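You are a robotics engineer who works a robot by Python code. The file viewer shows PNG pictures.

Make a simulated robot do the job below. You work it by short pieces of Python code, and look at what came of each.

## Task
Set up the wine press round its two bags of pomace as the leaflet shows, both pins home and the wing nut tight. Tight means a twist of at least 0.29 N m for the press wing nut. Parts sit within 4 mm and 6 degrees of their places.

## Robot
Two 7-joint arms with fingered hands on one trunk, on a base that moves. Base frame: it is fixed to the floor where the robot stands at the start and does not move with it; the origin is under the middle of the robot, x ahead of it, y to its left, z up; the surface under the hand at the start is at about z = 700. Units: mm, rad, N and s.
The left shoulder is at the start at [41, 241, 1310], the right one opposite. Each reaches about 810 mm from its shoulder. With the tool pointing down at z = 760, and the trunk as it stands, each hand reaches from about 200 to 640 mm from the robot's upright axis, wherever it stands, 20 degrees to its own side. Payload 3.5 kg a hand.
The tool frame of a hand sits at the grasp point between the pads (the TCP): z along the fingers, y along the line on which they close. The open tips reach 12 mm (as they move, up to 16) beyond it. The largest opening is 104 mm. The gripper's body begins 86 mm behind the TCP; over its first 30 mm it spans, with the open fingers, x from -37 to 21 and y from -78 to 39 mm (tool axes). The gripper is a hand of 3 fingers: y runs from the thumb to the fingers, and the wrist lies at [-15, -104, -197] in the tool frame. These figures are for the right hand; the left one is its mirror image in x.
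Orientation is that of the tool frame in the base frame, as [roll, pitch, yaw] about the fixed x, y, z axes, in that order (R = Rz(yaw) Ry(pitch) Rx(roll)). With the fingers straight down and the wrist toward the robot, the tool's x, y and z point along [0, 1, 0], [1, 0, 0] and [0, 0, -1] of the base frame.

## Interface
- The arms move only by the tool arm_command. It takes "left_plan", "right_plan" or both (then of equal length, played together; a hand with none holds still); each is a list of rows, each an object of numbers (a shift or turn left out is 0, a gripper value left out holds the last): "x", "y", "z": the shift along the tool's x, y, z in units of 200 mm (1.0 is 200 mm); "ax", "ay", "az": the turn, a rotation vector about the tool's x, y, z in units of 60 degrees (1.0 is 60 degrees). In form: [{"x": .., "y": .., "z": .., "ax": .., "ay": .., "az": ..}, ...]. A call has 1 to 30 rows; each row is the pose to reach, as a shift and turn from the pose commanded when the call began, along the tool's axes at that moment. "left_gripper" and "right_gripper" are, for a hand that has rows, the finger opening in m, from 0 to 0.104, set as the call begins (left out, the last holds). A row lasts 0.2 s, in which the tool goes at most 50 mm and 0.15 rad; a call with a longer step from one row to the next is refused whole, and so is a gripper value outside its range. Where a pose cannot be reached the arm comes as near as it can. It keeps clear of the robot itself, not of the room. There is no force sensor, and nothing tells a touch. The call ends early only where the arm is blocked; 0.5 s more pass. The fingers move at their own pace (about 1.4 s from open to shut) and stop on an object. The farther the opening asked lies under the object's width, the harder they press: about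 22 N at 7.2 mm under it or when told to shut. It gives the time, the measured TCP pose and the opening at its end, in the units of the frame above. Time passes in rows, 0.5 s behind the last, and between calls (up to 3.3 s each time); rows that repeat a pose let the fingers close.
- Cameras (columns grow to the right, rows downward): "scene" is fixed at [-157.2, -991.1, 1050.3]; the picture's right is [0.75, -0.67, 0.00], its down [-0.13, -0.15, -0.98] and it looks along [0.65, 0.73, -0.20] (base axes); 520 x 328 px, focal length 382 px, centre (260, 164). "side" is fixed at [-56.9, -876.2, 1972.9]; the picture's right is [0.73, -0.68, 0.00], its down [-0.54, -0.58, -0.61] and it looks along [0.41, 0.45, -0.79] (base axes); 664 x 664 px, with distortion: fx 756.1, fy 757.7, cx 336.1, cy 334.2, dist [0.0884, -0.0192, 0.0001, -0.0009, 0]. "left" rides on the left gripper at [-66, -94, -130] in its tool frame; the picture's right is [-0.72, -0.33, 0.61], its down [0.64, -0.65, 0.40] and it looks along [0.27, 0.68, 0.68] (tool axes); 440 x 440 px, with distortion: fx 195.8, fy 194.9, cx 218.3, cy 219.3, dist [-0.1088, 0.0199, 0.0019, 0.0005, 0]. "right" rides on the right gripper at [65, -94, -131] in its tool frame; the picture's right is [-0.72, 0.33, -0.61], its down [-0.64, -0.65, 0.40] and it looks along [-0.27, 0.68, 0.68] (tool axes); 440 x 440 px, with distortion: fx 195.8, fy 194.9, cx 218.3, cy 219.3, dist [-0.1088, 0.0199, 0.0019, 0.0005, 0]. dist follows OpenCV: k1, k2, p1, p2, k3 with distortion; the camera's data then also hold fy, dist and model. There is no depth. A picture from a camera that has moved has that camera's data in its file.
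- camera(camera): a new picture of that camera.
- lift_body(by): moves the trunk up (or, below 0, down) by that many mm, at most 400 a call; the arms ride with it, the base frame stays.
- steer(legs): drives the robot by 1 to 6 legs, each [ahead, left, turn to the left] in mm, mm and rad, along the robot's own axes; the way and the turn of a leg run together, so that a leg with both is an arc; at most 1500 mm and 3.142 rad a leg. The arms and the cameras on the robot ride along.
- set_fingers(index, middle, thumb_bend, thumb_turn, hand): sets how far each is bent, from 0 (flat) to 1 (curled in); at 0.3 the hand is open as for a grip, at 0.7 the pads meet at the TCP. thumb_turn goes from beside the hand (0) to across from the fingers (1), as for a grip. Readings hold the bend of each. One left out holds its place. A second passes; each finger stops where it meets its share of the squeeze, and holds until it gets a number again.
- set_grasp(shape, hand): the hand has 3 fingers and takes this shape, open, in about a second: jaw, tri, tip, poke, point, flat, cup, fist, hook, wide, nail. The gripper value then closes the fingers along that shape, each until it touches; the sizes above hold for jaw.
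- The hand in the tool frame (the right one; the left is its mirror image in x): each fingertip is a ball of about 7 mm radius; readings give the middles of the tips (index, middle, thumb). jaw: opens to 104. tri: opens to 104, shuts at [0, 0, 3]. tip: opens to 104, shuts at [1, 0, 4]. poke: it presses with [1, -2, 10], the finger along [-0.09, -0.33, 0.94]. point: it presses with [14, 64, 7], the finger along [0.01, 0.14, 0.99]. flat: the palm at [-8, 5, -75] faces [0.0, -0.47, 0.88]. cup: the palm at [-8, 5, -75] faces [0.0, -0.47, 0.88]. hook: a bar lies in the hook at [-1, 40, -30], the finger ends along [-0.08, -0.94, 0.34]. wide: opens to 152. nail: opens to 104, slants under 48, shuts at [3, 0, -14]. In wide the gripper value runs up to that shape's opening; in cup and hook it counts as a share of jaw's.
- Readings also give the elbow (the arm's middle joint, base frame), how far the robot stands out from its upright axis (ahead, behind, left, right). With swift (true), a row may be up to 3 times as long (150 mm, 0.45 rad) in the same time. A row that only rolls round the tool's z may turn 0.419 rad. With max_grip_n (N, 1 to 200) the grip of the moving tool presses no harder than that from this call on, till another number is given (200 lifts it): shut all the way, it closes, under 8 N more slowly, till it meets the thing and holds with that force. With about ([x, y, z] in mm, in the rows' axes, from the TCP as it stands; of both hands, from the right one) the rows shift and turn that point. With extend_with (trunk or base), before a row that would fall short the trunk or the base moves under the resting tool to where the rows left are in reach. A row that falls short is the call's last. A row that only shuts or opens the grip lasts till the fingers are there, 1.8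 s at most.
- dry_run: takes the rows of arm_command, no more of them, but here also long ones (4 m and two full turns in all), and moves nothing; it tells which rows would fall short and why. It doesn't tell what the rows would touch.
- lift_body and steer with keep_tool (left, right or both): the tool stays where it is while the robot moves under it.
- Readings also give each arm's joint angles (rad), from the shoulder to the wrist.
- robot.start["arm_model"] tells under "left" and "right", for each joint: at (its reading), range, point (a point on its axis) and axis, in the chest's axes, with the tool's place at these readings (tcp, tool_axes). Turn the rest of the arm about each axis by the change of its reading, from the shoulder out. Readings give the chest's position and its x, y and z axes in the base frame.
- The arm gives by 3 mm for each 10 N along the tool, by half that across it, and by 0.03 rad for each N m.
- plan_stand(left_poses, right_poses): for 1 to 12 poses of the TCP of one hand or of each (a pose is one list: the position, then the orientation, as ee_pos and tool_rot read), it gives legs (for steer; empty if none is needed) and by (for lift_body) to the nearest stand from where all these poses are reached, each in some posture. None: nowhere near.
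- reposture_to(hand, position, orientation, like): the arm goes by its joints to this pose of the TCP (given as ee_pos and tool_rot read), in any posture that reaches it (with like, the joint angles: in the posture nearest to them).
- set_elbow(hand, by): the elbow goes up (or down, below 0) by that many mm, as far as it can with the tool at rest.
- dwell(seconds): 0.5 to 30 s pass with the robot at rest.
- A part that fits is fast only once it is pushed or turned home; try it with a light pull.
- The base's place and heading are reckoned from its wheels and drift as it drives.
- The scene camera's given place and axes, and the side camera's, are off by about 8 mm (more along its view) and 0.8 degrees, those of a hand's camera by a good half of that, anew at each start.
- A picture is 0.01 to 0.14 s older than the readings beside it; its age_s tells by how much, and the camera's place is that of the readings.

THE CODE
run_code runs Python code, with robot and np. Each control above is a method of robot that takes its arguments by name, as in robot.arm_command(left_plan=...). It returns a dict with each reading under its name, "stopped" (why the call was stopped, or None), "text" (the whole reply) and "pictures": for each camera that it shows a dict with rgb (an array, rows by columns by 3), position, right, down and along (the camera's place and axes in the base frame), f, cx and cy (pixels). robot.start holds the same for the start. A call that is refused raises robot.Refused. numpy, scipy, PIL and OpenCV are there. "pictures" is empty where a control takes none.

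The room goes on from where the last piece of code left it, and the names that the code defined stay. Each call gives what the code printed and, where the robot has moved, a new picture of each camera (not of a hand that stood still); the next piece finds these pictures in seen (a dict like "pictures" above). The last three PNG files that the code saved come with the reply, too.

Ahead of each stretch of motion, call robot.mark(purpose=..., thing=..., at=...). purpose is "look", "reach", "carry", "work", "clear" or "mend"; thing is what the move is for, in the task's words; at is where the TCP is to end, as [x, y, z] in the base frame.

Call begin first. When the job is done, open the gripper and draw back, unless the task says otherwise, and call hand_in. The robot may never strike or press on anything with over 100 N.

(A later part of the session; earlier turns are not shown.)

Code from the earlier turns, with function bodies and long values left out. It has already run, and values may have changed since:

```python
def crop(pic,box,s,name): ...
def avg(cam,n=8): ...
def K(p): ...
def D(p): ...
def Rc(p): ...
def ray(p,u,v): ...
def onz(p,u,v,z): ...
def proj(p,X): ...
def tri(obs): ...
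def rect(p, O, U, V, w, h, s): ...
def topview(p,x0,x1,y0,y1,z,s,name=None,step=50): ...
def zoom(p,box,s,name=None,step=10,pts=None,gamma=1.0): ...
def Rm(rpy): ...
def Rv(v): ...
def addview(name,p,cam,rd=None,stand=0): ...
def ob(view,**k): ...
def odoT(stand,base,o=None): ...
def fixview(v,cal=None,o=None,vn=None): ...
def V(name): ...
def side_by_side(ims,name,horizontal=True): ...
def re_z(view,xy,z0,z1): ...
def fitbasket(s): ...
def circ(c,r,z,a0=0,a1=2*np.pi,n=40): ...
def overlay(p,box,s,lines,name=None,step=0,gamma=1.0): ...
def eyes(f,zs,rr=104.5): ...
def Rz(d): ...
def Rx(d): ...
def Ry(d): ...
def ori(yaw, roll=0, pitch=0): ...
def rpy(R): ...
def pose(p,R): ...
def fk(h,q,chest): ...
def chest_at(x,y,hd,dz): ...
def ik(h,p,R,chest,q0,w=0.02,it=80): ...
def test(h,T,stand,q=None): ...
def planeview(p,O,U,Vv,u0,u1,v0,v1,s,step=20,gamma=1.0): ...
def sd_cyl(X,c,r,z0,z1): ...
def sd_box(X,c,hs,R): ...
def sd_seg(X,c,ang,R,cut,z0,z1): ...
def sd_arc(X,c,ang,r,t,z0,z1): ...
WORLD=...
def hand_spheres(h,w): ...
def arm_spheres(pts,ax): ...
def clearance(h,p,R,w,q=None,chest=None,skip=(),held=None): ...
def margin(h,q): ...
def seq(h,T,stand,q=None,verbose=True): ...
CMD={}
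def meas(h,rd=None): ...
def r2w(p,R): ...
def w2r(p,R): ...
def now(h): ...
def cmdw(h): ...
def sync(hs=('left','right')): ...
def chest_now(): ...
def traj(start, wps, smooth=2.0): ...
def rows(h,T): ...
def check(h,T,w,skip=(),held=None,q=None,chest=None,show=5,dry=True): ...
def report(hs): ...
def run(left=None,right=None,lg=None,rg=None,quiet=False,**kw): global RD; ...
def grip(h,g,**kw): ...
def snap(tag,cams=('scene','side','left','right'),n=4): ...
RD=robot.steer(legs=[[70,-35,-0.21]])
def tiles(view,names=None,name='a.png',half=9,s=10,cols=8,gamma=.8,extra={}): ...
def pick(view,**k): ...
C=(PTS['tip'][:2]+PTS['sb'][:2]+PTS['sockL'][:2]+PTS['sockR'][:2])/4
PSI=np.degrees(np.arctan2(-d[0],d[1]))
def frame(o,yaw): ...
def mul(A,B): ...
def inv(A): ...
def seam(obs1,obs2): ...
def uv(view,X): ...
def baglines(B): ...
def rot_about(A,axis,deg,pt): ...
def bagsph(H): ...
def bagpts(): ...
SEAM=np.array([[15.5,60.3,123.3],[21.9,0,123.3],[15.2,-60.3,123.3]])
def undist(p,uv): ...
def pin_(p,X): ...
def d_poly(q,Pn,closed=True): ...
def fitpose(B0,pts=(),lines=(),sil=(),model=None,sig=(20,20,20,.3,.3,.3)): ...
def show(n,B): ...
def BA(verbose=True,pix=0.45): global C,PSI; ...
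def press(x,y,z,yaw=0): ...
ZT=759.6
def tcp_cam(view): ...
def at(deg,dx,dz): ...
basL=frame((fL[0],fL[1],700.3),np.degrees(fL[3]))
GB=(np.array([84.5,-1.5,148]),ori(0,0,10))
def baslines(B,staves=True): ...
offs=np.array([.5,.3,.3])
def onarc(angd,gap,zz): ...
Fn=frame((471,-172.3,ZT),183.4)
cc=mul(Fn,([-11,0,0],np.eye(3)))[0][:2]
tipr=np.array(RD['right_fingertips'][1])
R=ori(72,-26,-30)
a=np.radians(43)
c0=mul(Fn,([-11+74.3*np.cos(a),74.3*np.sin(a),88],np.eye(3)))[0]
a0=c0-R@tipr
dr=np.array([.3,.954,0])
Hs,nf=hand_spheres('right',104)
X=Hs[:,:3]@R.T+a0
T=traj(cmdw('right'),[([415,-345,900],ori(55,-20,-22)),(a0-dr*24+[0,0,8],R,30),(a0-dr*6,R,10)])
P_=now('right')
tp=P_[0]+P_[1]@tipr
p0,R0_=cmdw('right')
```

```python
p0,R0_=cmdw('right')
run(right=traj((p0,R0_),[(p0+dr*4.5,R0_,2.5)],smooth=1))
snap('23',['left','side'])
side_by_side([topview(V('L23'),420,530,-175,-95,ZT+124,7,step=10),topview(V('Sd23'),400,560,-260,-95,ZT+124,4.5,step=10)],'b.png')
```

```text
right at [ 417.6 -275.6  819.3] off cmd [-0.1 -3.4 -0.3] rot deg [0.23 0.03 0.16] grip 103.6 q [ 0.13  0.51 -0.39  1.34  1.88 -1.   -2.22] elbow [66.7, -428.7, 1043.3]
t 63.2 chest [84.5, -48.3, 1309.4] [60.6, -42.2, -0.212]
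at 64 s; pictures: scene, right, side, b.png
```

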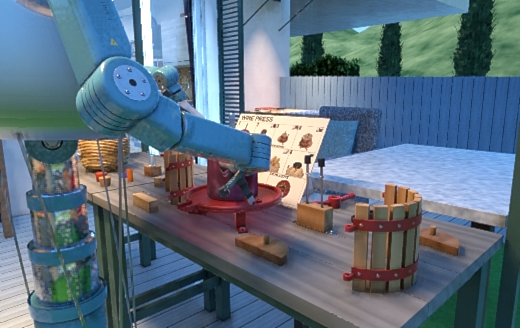

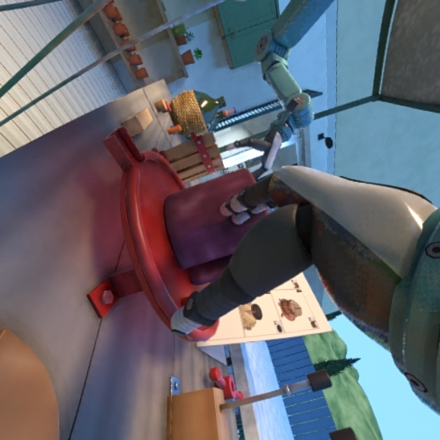

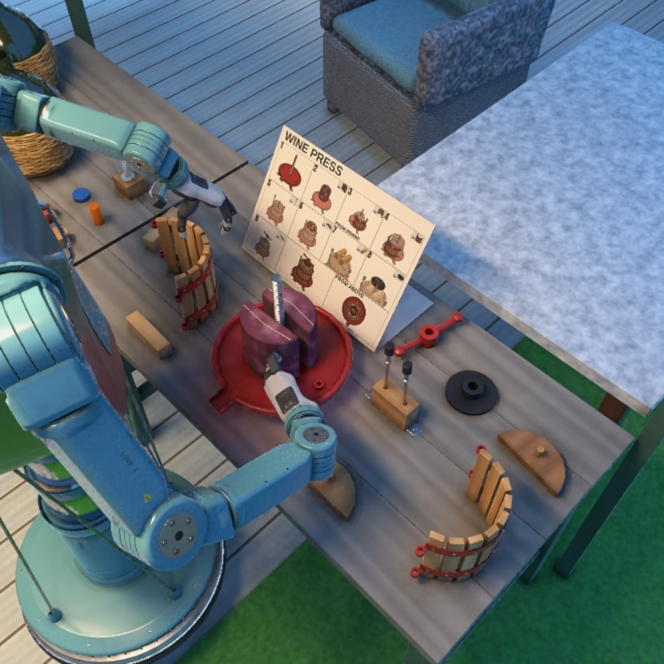

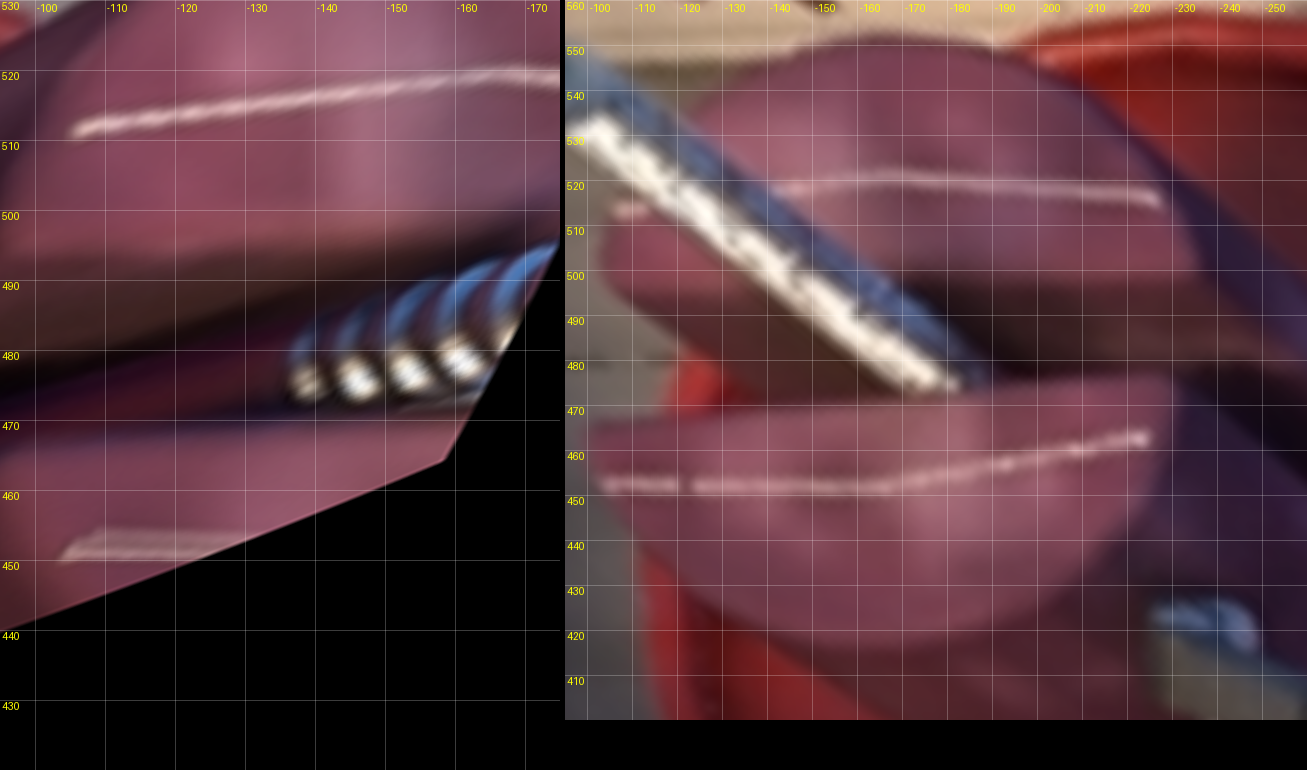

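```python
snap('24')
print([tcp_cam(k)[0].round(1) for k in('R21','R24')], cmdw('right')[0])
side_by_side([topview(V('L24'),420,530,-175,-95,ZT+124,7,step=10),topview(V('Sd24'),400,560,-260,-95,ZT+124,4.5,step=10)],'b.png')
side_by_side([overlay(V('R21'),(140,140,300,300),5,baglines(Fn)),overlay(V('R24'),(140,140,300,300),5,baglines(Fn))],'a.png')
side_by_side([overlay(V('Sd21'),(235,280,330,395),7,baglines(Fn)),overlay(V('Sd24'),(235,280,330,395),7,baglines(Fn))],'c.png')
```

```text
[array([ 413.9, -280.2,  819.7]), array([ 417.6, -272.7,  820.2])] [ 417.701 -272.26   819.562]
at 64 s; pictures: b.png, a.png, c.png
```

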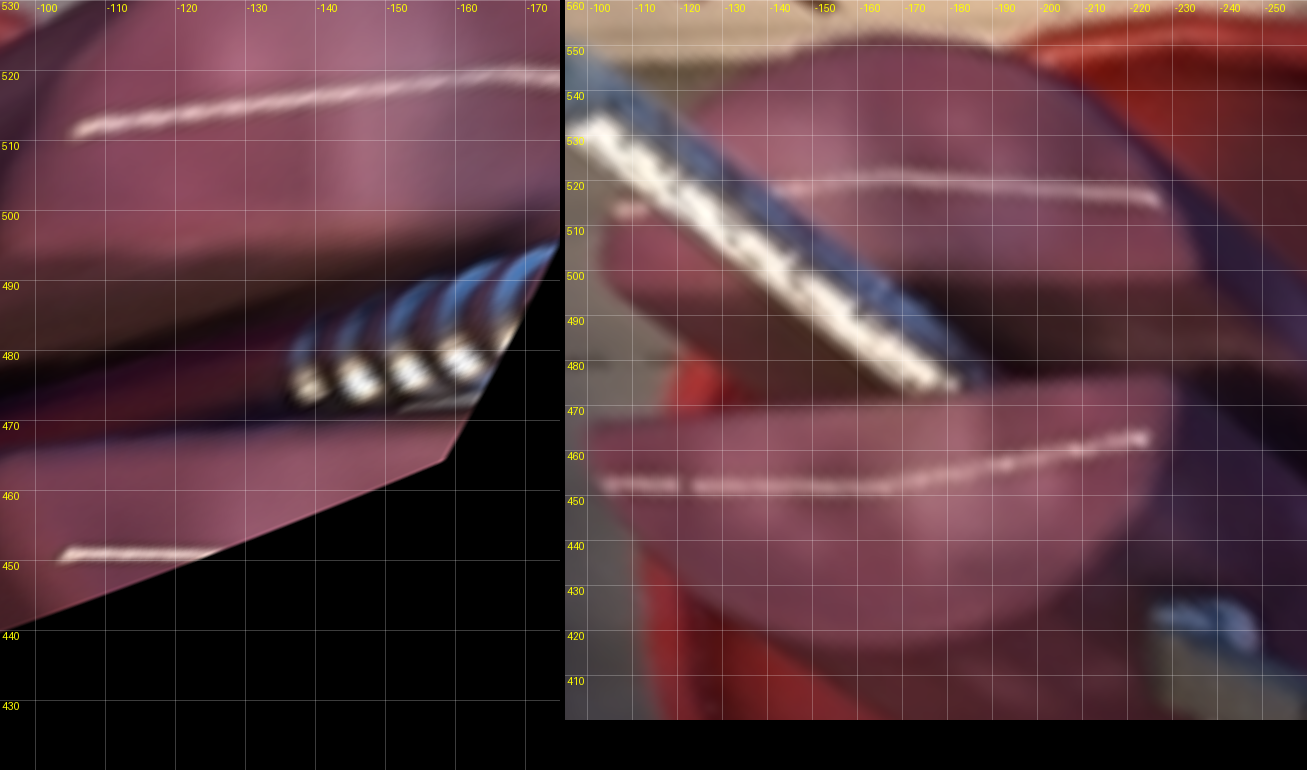

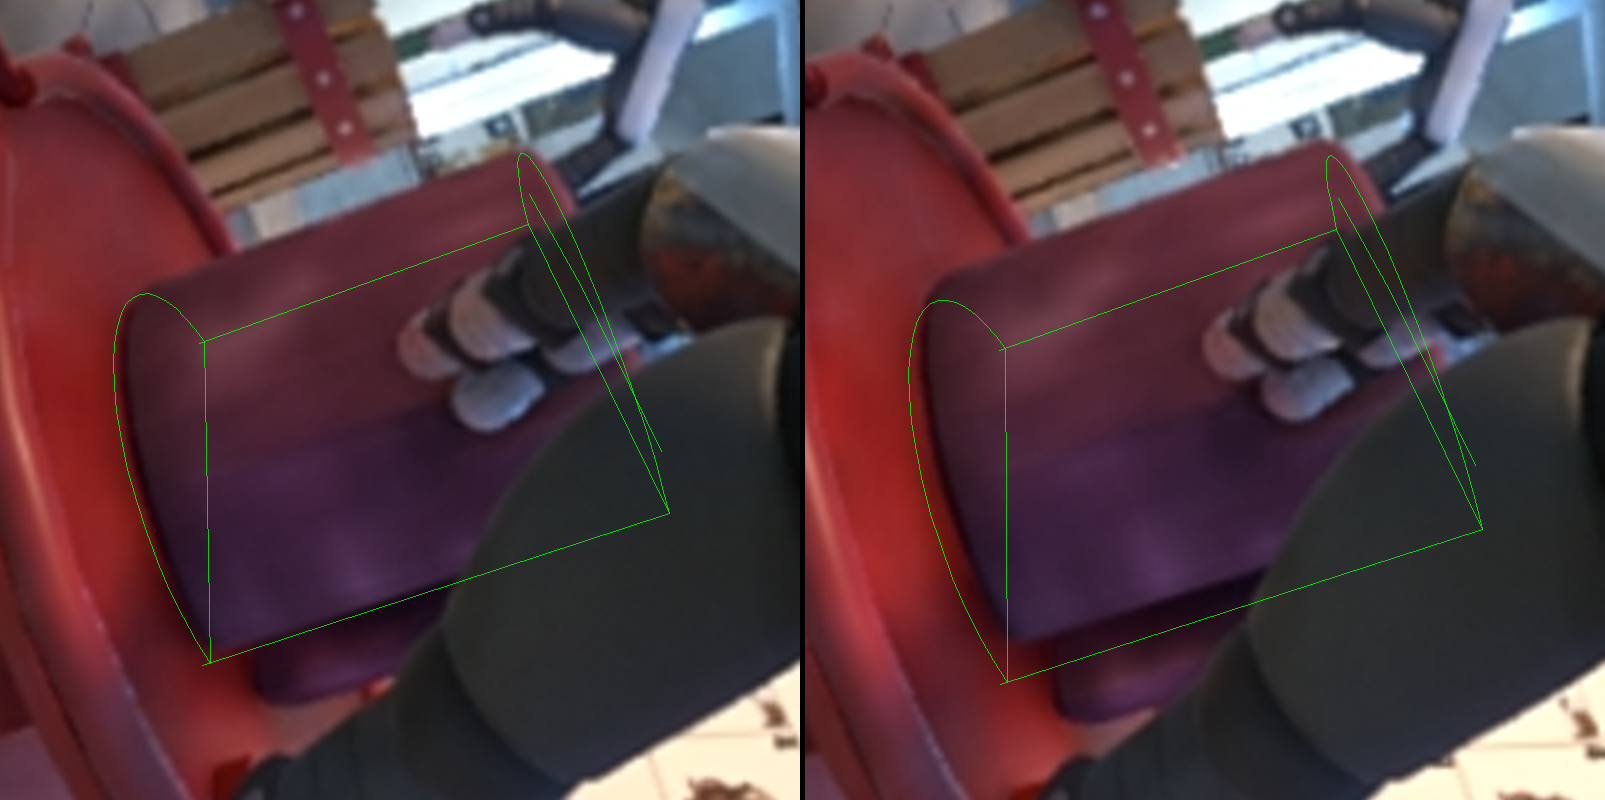

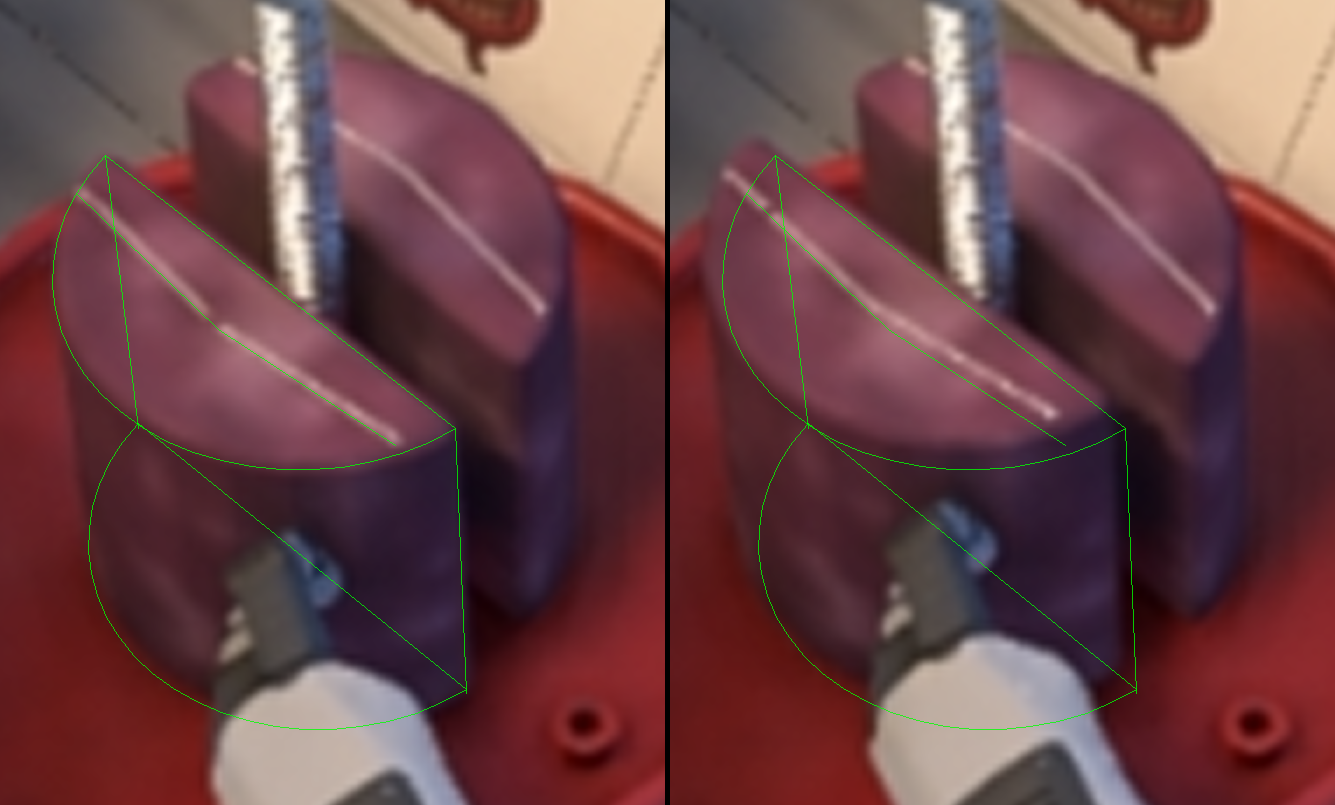

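```python
Fn=frame((472.2,-162.4,ZT),185.5); cc=mul(Fn,([-11,0,0],np.eye(3)))[0][:2]
WORLD['bagF']=lambda X:sd_seg(X,cc,185.5,67.5,11,ZT,ZT+123)
R=ori(-80,30,-28); tipm=np.array([11.1,39.5,4.2]); print(RD['left_fingertips'])
Ft=frame((473.1,-168.9,ZT),183.4)
a=np.radians(-58); cb=np.array([-11+75.9*np.cos(a),75.9*np.sin(a),100])
c0=mul(Fn,(cb,np.eye(3)))[0]; c1=mul(Ft,(cb,np.eye(3)))[0]; print(c0,c1); dr=(c1-c0)/np.linalg.norm(c1-c0)
a0=c0-R@tipm-offs; a1=c1-R@tipm-offs
TLf=traj(cmdw('left'),[([480,60,925],ori(-45,10,-4)),(a0-dr*26+[0,0,40],R),(a0-dr*9,R,20),(a1,R,4)])
check('left',TLf,66,show=6,dry=False)
p0,R0_=cmdw('right'); park=(np.array([405,-430,865.]),ori(75,-10,-15))
TRt=traj((p0,R0_),[(p0+[-5,-25,6],R0_,16),(*park,30)])
check('right',TRt,104,show=5,dry=False)
```

```text
[[-6.2, 40.0, 4.4], [11.8, 39.5, 3.5], [0.4, -40.8, 3.0]]
[ 436.944 -101.13   859.6  ] [ 440.113 -106.379  859.6  ]
left 19 rows; ik err 0.0 margin 0.27 q [ 0.27  0.7  -1.13  1.78 -0.42 -0.09  0.38] [('fingers-bagF', -5, 18), ('fingers-basL', 19, 8), ('hand-basL', 37, 17), ('fingers-rim', 44, 18), ('fingers-bagB', 49, 18), ('fingers-tray', 57, 18)]
right 9 rows; ik err 0.0 margin 0.69 q [ 0.32  0.74 -0.31  1.27  1.73 -1.32 -1.81] [('fingers-bagF', 7, 0), ('fingers-rim', 37, 0), ('fingers-tray', 43, 0), ('fingers-bagB', 60, 0), ('fingers-spindle', 61, 0)]
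at 64 s; pictures: none, as the robot has not moved
```

```python
TLf=traj(cmdw('left'),[([480,50,935],ori(-45,10,-4)),(a0-dr*26+[0,0,45],R),(a0-dr*9,R,20),(a1,R,4)])
robot.mark(purpose='mend',thing='front bag of pomace',at=a1.round().tolist())
run(left=TLf,right=TRt)
```

```text
left at [429.6 -68.8 838.3] off cmd [-1.4  2.  -2.6] rot deg [ 0.2  -0.22  0.09] grip 66.6 q [ 0.25  0.69 -1.12  1.77 -0.41 -0.08  0.35] elbow [249.9, 339.4, 1067.1]
right at [ 404.8 -429.   863.3] off cmd [-0.2  1.  -1.7] rot deg [ 0.06 -0.16 -0.06] grip 103.9 q [ 0.36  0.8  -0.43  1.25  1.83 -1.25 -1.85] elbow [95.9, -507.4, 1107.8]
t 68.5 chest [84.6, -47.5, 1309.6] [60.6, -42.2, -0.212]
at 69 s; pictures: scene, right, left, side
```

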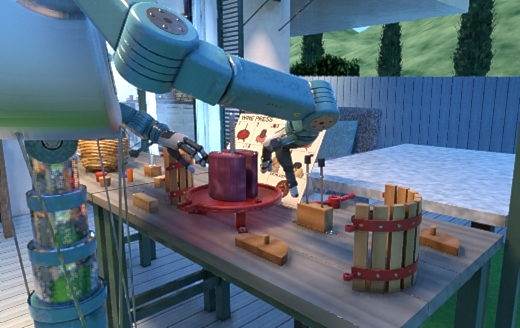

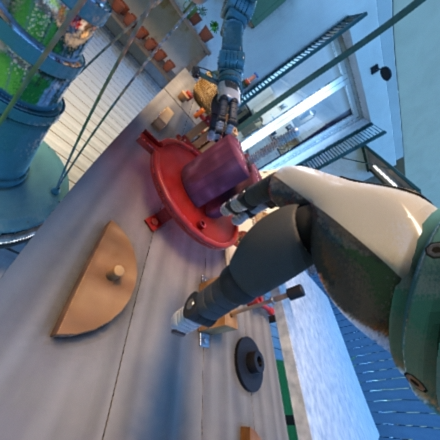

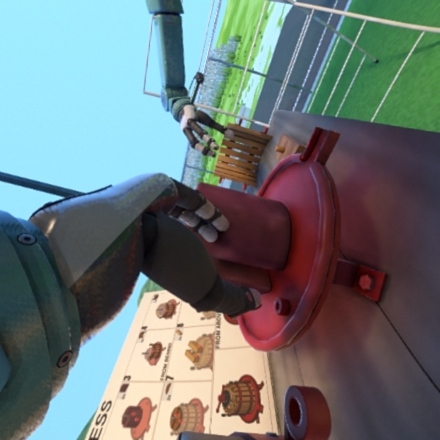

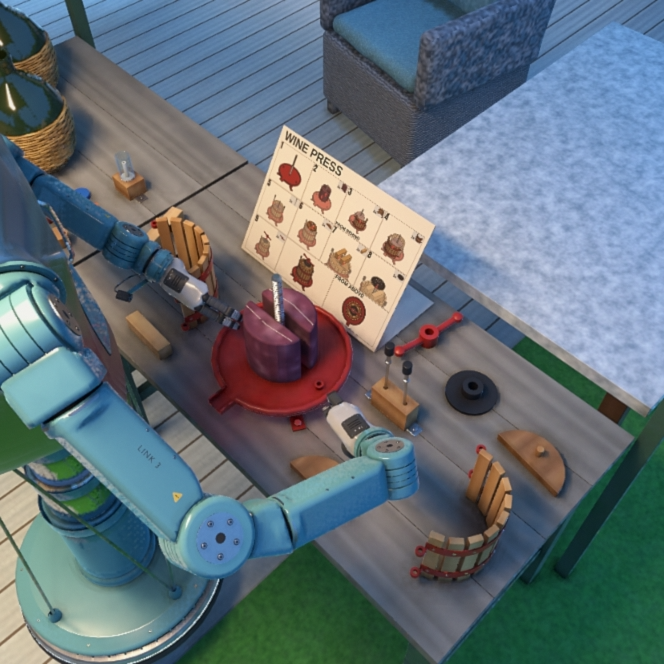

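```python
snap('25')
frontbag=press(-12,0,ZT,180); backbag=press(12,0,ZT,0)
side_by_side([topview(V('Sd25'),400,560,-260,-95,ZT+124,5,step=10),topview(V('R25'),400,560,-260,-95,ZT+124,5,step=10)],'b.png')
side_by_side([overlay(V('Sd25'),(235,280,330,395),7,baglines(frontbag)+baglines(backbag)),overlay(V('S25'),(195,135,275,210),9,baglines(frontbag)+baglines(backbag))],'c.png')
print((SEAM@frontbag[1].T+frontbag[0]).round(1),(SEAM@backbag[1].T+backbag[0]).round(1))
```

```text
[[ 459.1 -230.1  882.9]
 [ 450.9 -170.   882.9]
 [ 455.8 -109.6  882.9]] [[ 510.5 -107.9  882.9]
 [ 518.7 -168.   882.9]
 [ 513.8 -228.5  882.9]]
at 69 s; pictures: b.png, c.png
```

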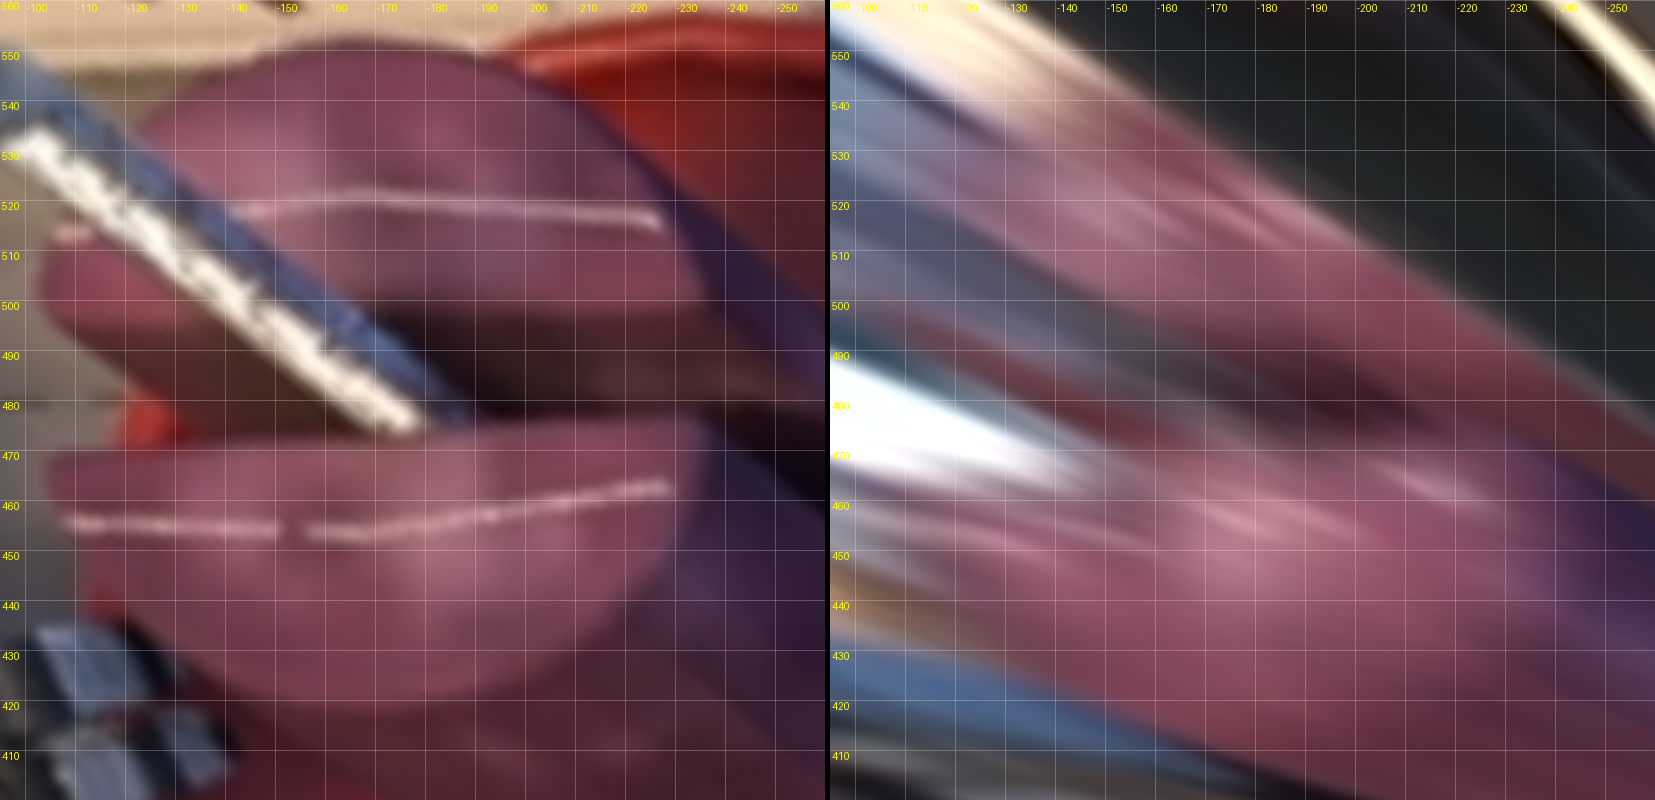

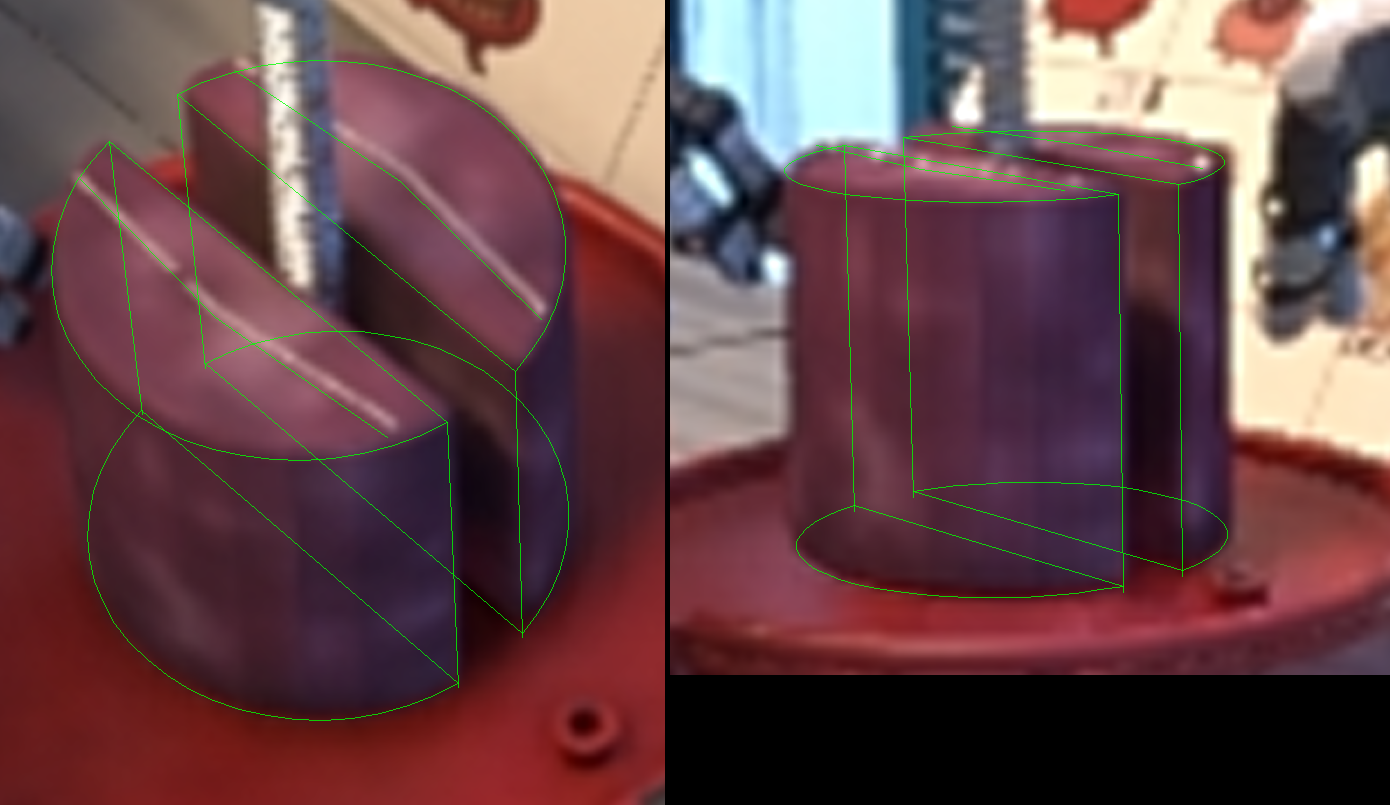

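```python
WORLD['bagF']=lambda X:sd_seg(X,C,PSI+180,68,11,ZT,ZT+124)
g=mul(basL,GB); p0,R0_=cmdw('left')
T=traj((p0,R0_),[(p0+[-6,12,14],R0_,14),([447,0,920],ori(-62,18,-14)),([500,82,912],ori(-30,3,6)),(g[0]+[0,0,36],g[1]),(*g,16)])
check('left',T,38,show=6,dry=False)
robot.mark(purpose='reach',thing='back basket half',at=g[0].round().tolist())
run(left=T,lg=38)
snap('26',['left','side'])
side_by_side([overlay(V('L26'),(130,150,440,440),3.2,baslines(basL)),topview(V('Sd26'),400,560,-260,-95,ZT+124,5,step=10)],'a.png')
```

```text
left 17 rows; ik err 0.0 margin 0.27 q [ 0.5   0.86 -0.98  1.86  0.52 -1.06  0.76] [('fingers-basL', 12, 16), ('fingers-bagF', 14, 0), ('hand-basL', 40, 0), ('fingers-bagB', 42, 3), ('fingers-rim', 51, 0), ('fingers-tray', 65, 0)]
left at [516.1 101.1 848.7] off cmd [1.1 0.2 0.4] rot deg [ 0.05 -0.33 -0.17] grip 37.7 q [ 0.51  0.86 -1.    1.85  0.51 -1.05  0.77] elbow [305.8, 369.4, 1122.3]
t 72.5 chest [85.1, -46.2, 1312.5] [60.6, -42.2, -0.212]
at 72 s; pictures: scene, left, side, a.png
```

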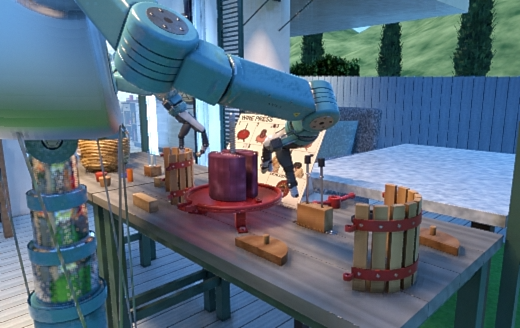

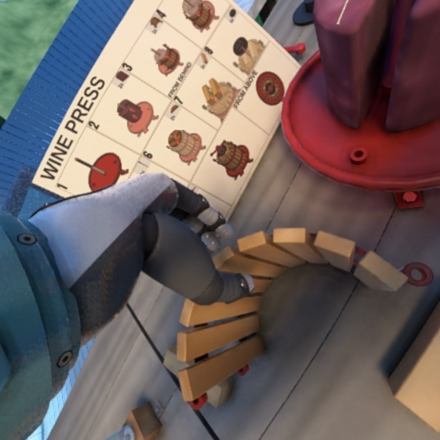

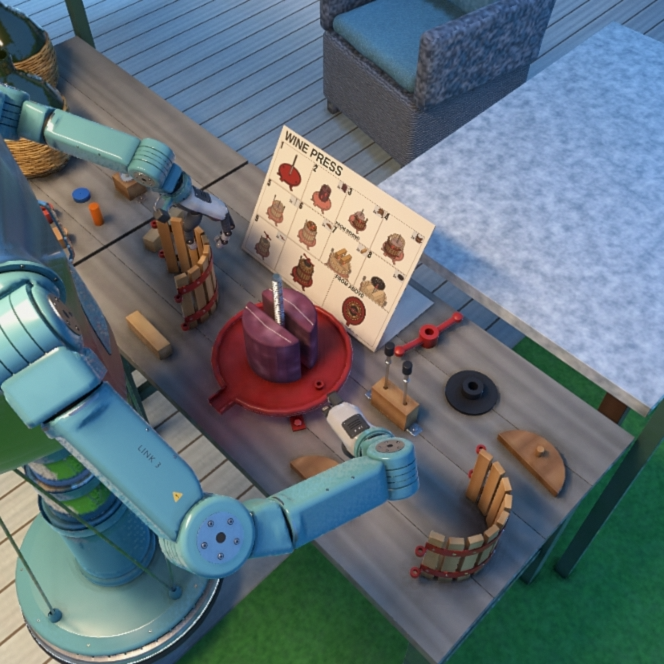

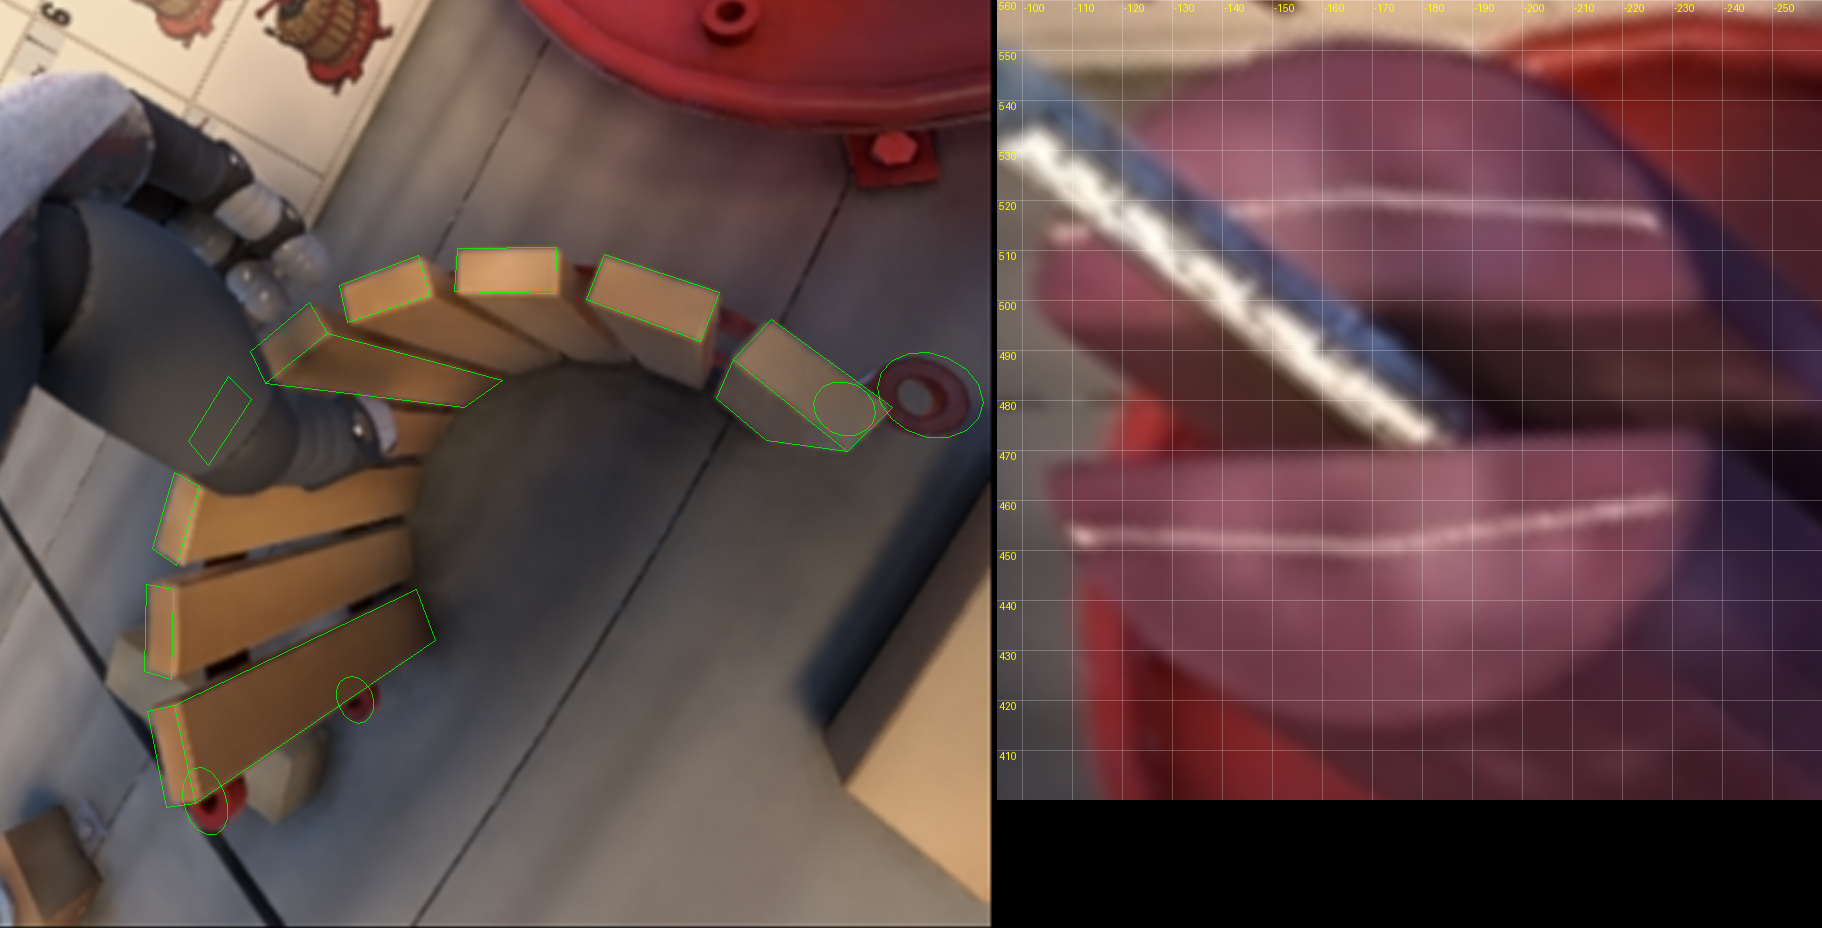

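```python
grip('left',0); print(RD['left_fingertips'],RD['left_bend'])
snap('27',['left'])
HB=mul(inv(cmdw('left')),basL); WORLD.pop('basL')
p0,R0_=cmdw('left')
robot.mark(purpose='carry',thing='back basket half',at=mul(press(0,0,ZT,0),GB)[0].round().tolist())
run(left=traj((p0,R0_),[(p0+[0,0,45],R0_,18)])); print(RD['left_fingertips'])
snap('28')
B=mul(cmdw('left'),HB)
side_by_side([overlay(V('L27'),(150,200,440,420),3,baslines(basL)),overlay(V('L28'),(150,200,440,420),3,baslines(B))],'a.png')
side_by_side([overlay(V('Sd28'),(135,180,235,330),6,baslines(B)),overlay(V('S28'),(145,120,215,210),10,baslines(B))],'b.png')
```

```text
left at [515.6 101.2 848.4] off cmd [0.6 0.3 0.1] rot deg [ 0.05 -0.33 -0.05] grip 4.7 q [ 0.51  0.86 -1.    1.86  0.5  -1.05  0.78] elbow [305.8, 369.4, 1122.3]
t 74.3 chest [85.0, -46.2, 1312.5] [60.6, -42.2, -0.212]
[[-10.2, 7.7, 4.2], [10.3, 9.2, 2.9], [-2.3, -12.1, 2.2]] [0.69, 0.69, 0.67, 1.0]
left at [515.7 100.4 894.5] off cmd [ 0.7 -0.5  1.2] rot deg [ 0.02 -0.25 -0.22] grip 3.1 q [ 0.56  0.91 -0.96  1.98  0.58 -1.17  0.78] elbow [311.1, 377.8, 1138.9]
t 76.0 chest [85.5, -46.3, 1312.5] [60.6, -42.2, -0.212]
[[-6.9, 7.3, 5.1], [9.8, 8.7, 2.9], [0.0, -12.7, 3.1]]
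at 76 s; pictures: scene, left, side, a.png, b.png
```

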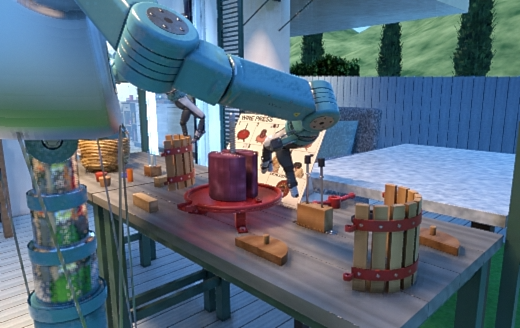

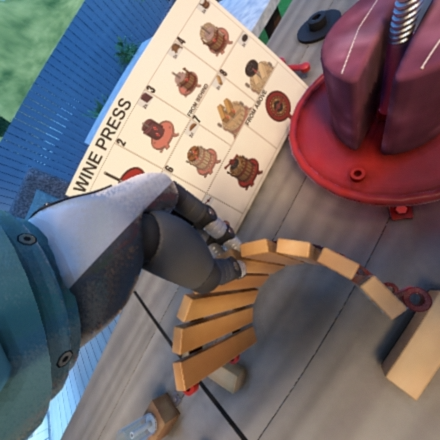

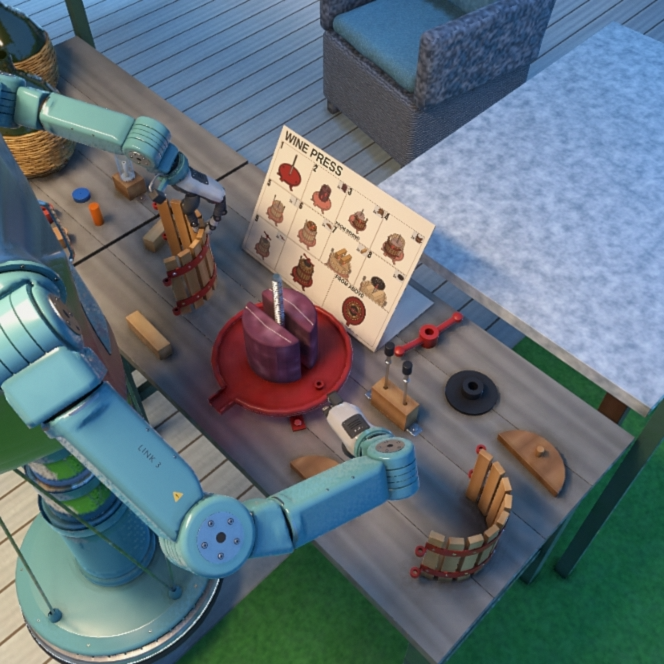

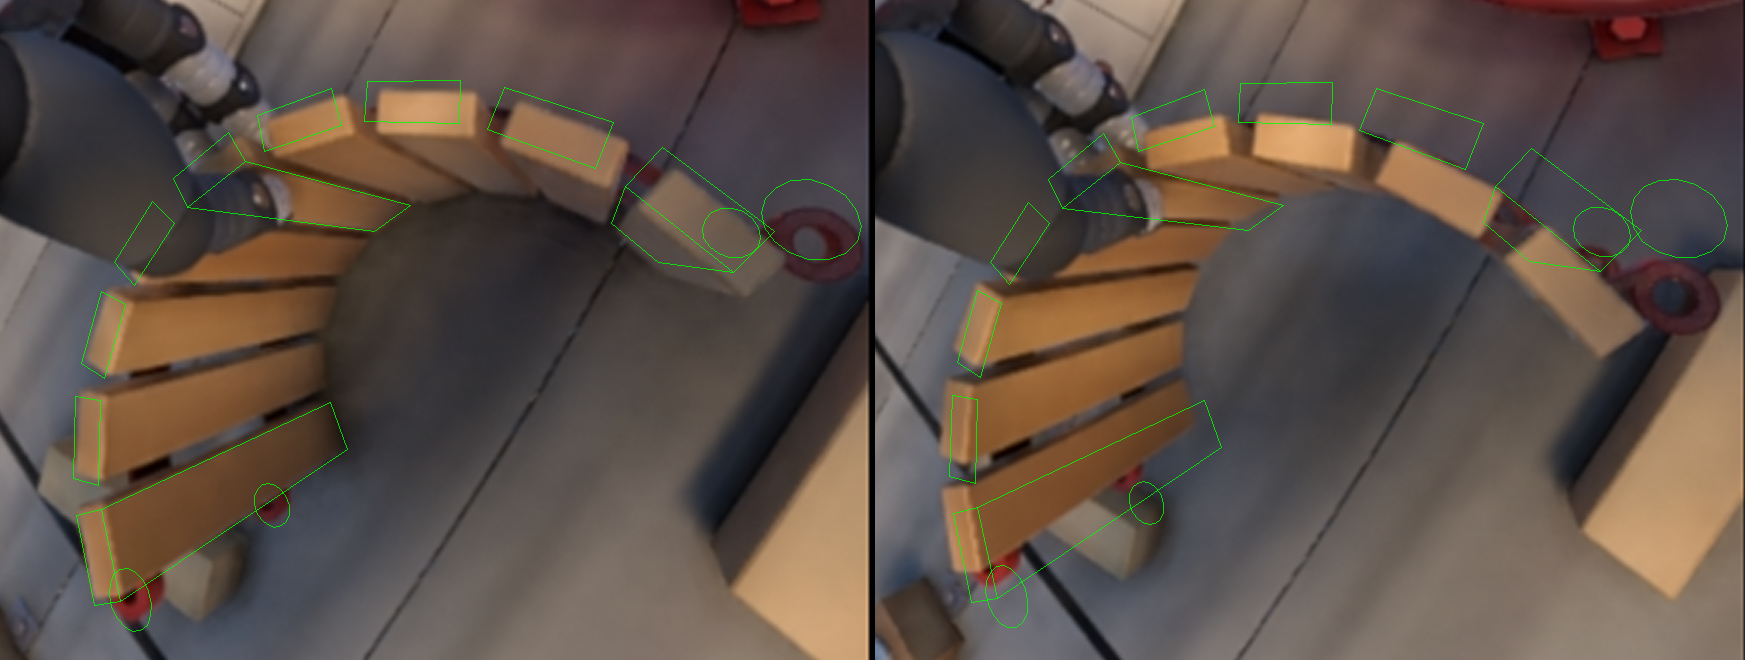

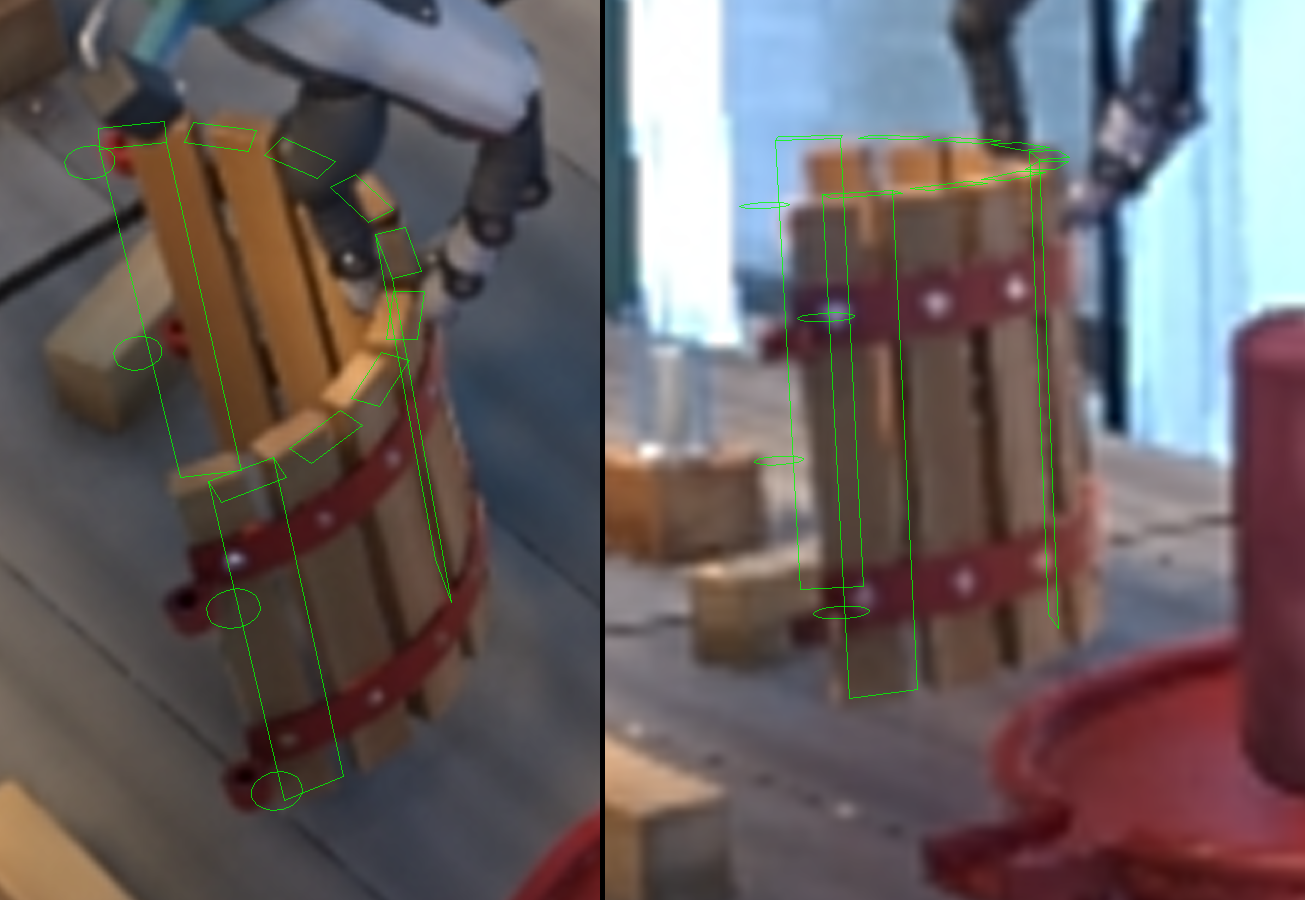

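```python
def stv(k): a=np.radians((k-4)*20); return np.array([85*np.cos(a),85*np.sin(a),160.])
def riv(k,up): a=np.radians((k-4)*20); return np.array([94*np.cos(a),94*np.sin(a),126. if up else 34.])
EYE={'ru':np.array([0,-103.4,125.5]),'rl':np.array([0,-103.4,33.5]),'lu':np.array([0,103.4,134.5]),'ll':np.array([0,103.4,42.5])}
pts=[('L28',stv(3),(254,247)),('L28',stv(2),(293,247.7)),('L28',stv(1),(337.7,263.3)),('L28',stv(0),(383.3,297.7)),('L28',EYE['ru'],(415.3,298.7)),('L28',stv(6),(183.3,308.3)),('L28',stv(7),(177.3,340.3)),('L28',stv(8),(178.7,376.3)),
('Sd28',EYE['ru'],(166.2,280.2)),('Sd28',EYE['rl'],(175.5,309.2)),('Sd28',riv(0,1),(174.3,273)),('Sd28',riv(1,1),(189,266.5)),('Sd28',riv(2,1),(200.5,256.2)),('Sd28',riv(0,0),(183.2,303.2)),('Sd28',riv(1,0),(197.7,295.8)),
('S28',riv(0,1),(168.1,151.1)),('S28',riv(1,1),(178,150.1)),('S28',riv(2,1),(186,148.8)),('S28',riv(0,0),(170.9,179.6)),('S28',riv(1,0),(180.8,178))]
Bf=fitpose(B,pts=pts); show('basket',Bf); show('expected',B); P_=now('left'); show('TCP in basket',mul(inv(Bf),P_))
print([mul(inv(Bf),(P_[0]+P_[1]@np.array(f),np.eye(3)))[0].round(1) for f in RD['left_fingertips']])
snap('29',['left'])
side_by_side([overlay(V('L29'),(150,200,440,420),3,baslines(Bf)),zoom(V('L29'),(190,205,280,295),9,step=0,gamma=.7)],'a.png')
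```

```text
res [-1.3  0.7 -0.8 -0.3 -0.3 -0.3 -0.5  0.   1.8  0.9 -0.3 -0.1 -1.2  0.2 -1.   0.1  0.1  0.5  1.   1.3 -0.2  1.7  0.2  1.   0.1  1.1  0.7  1.5  0.5  1.8 -0.1
  0.6  0.1  0.2  0.  -0.3  0.3  1.   0.3  0.8]
basket [447.3 140.7 740.7] xyz deg [ -0.1  -3.3 -29.9]
expected [437.7 135.2 745.3] xyz deg [  0.    0.  -22.9]
TCP in basket [ 88.  -1. 149.] xyz deg [-167.    -0.6   96.7]
[array([ 94.8,  -7.1, 142.4]), array([ 94.6,   9.7, 144.4]), array([ 75.1,  -2.5, 148.9])]
at 76 s; pictures: a.png
```

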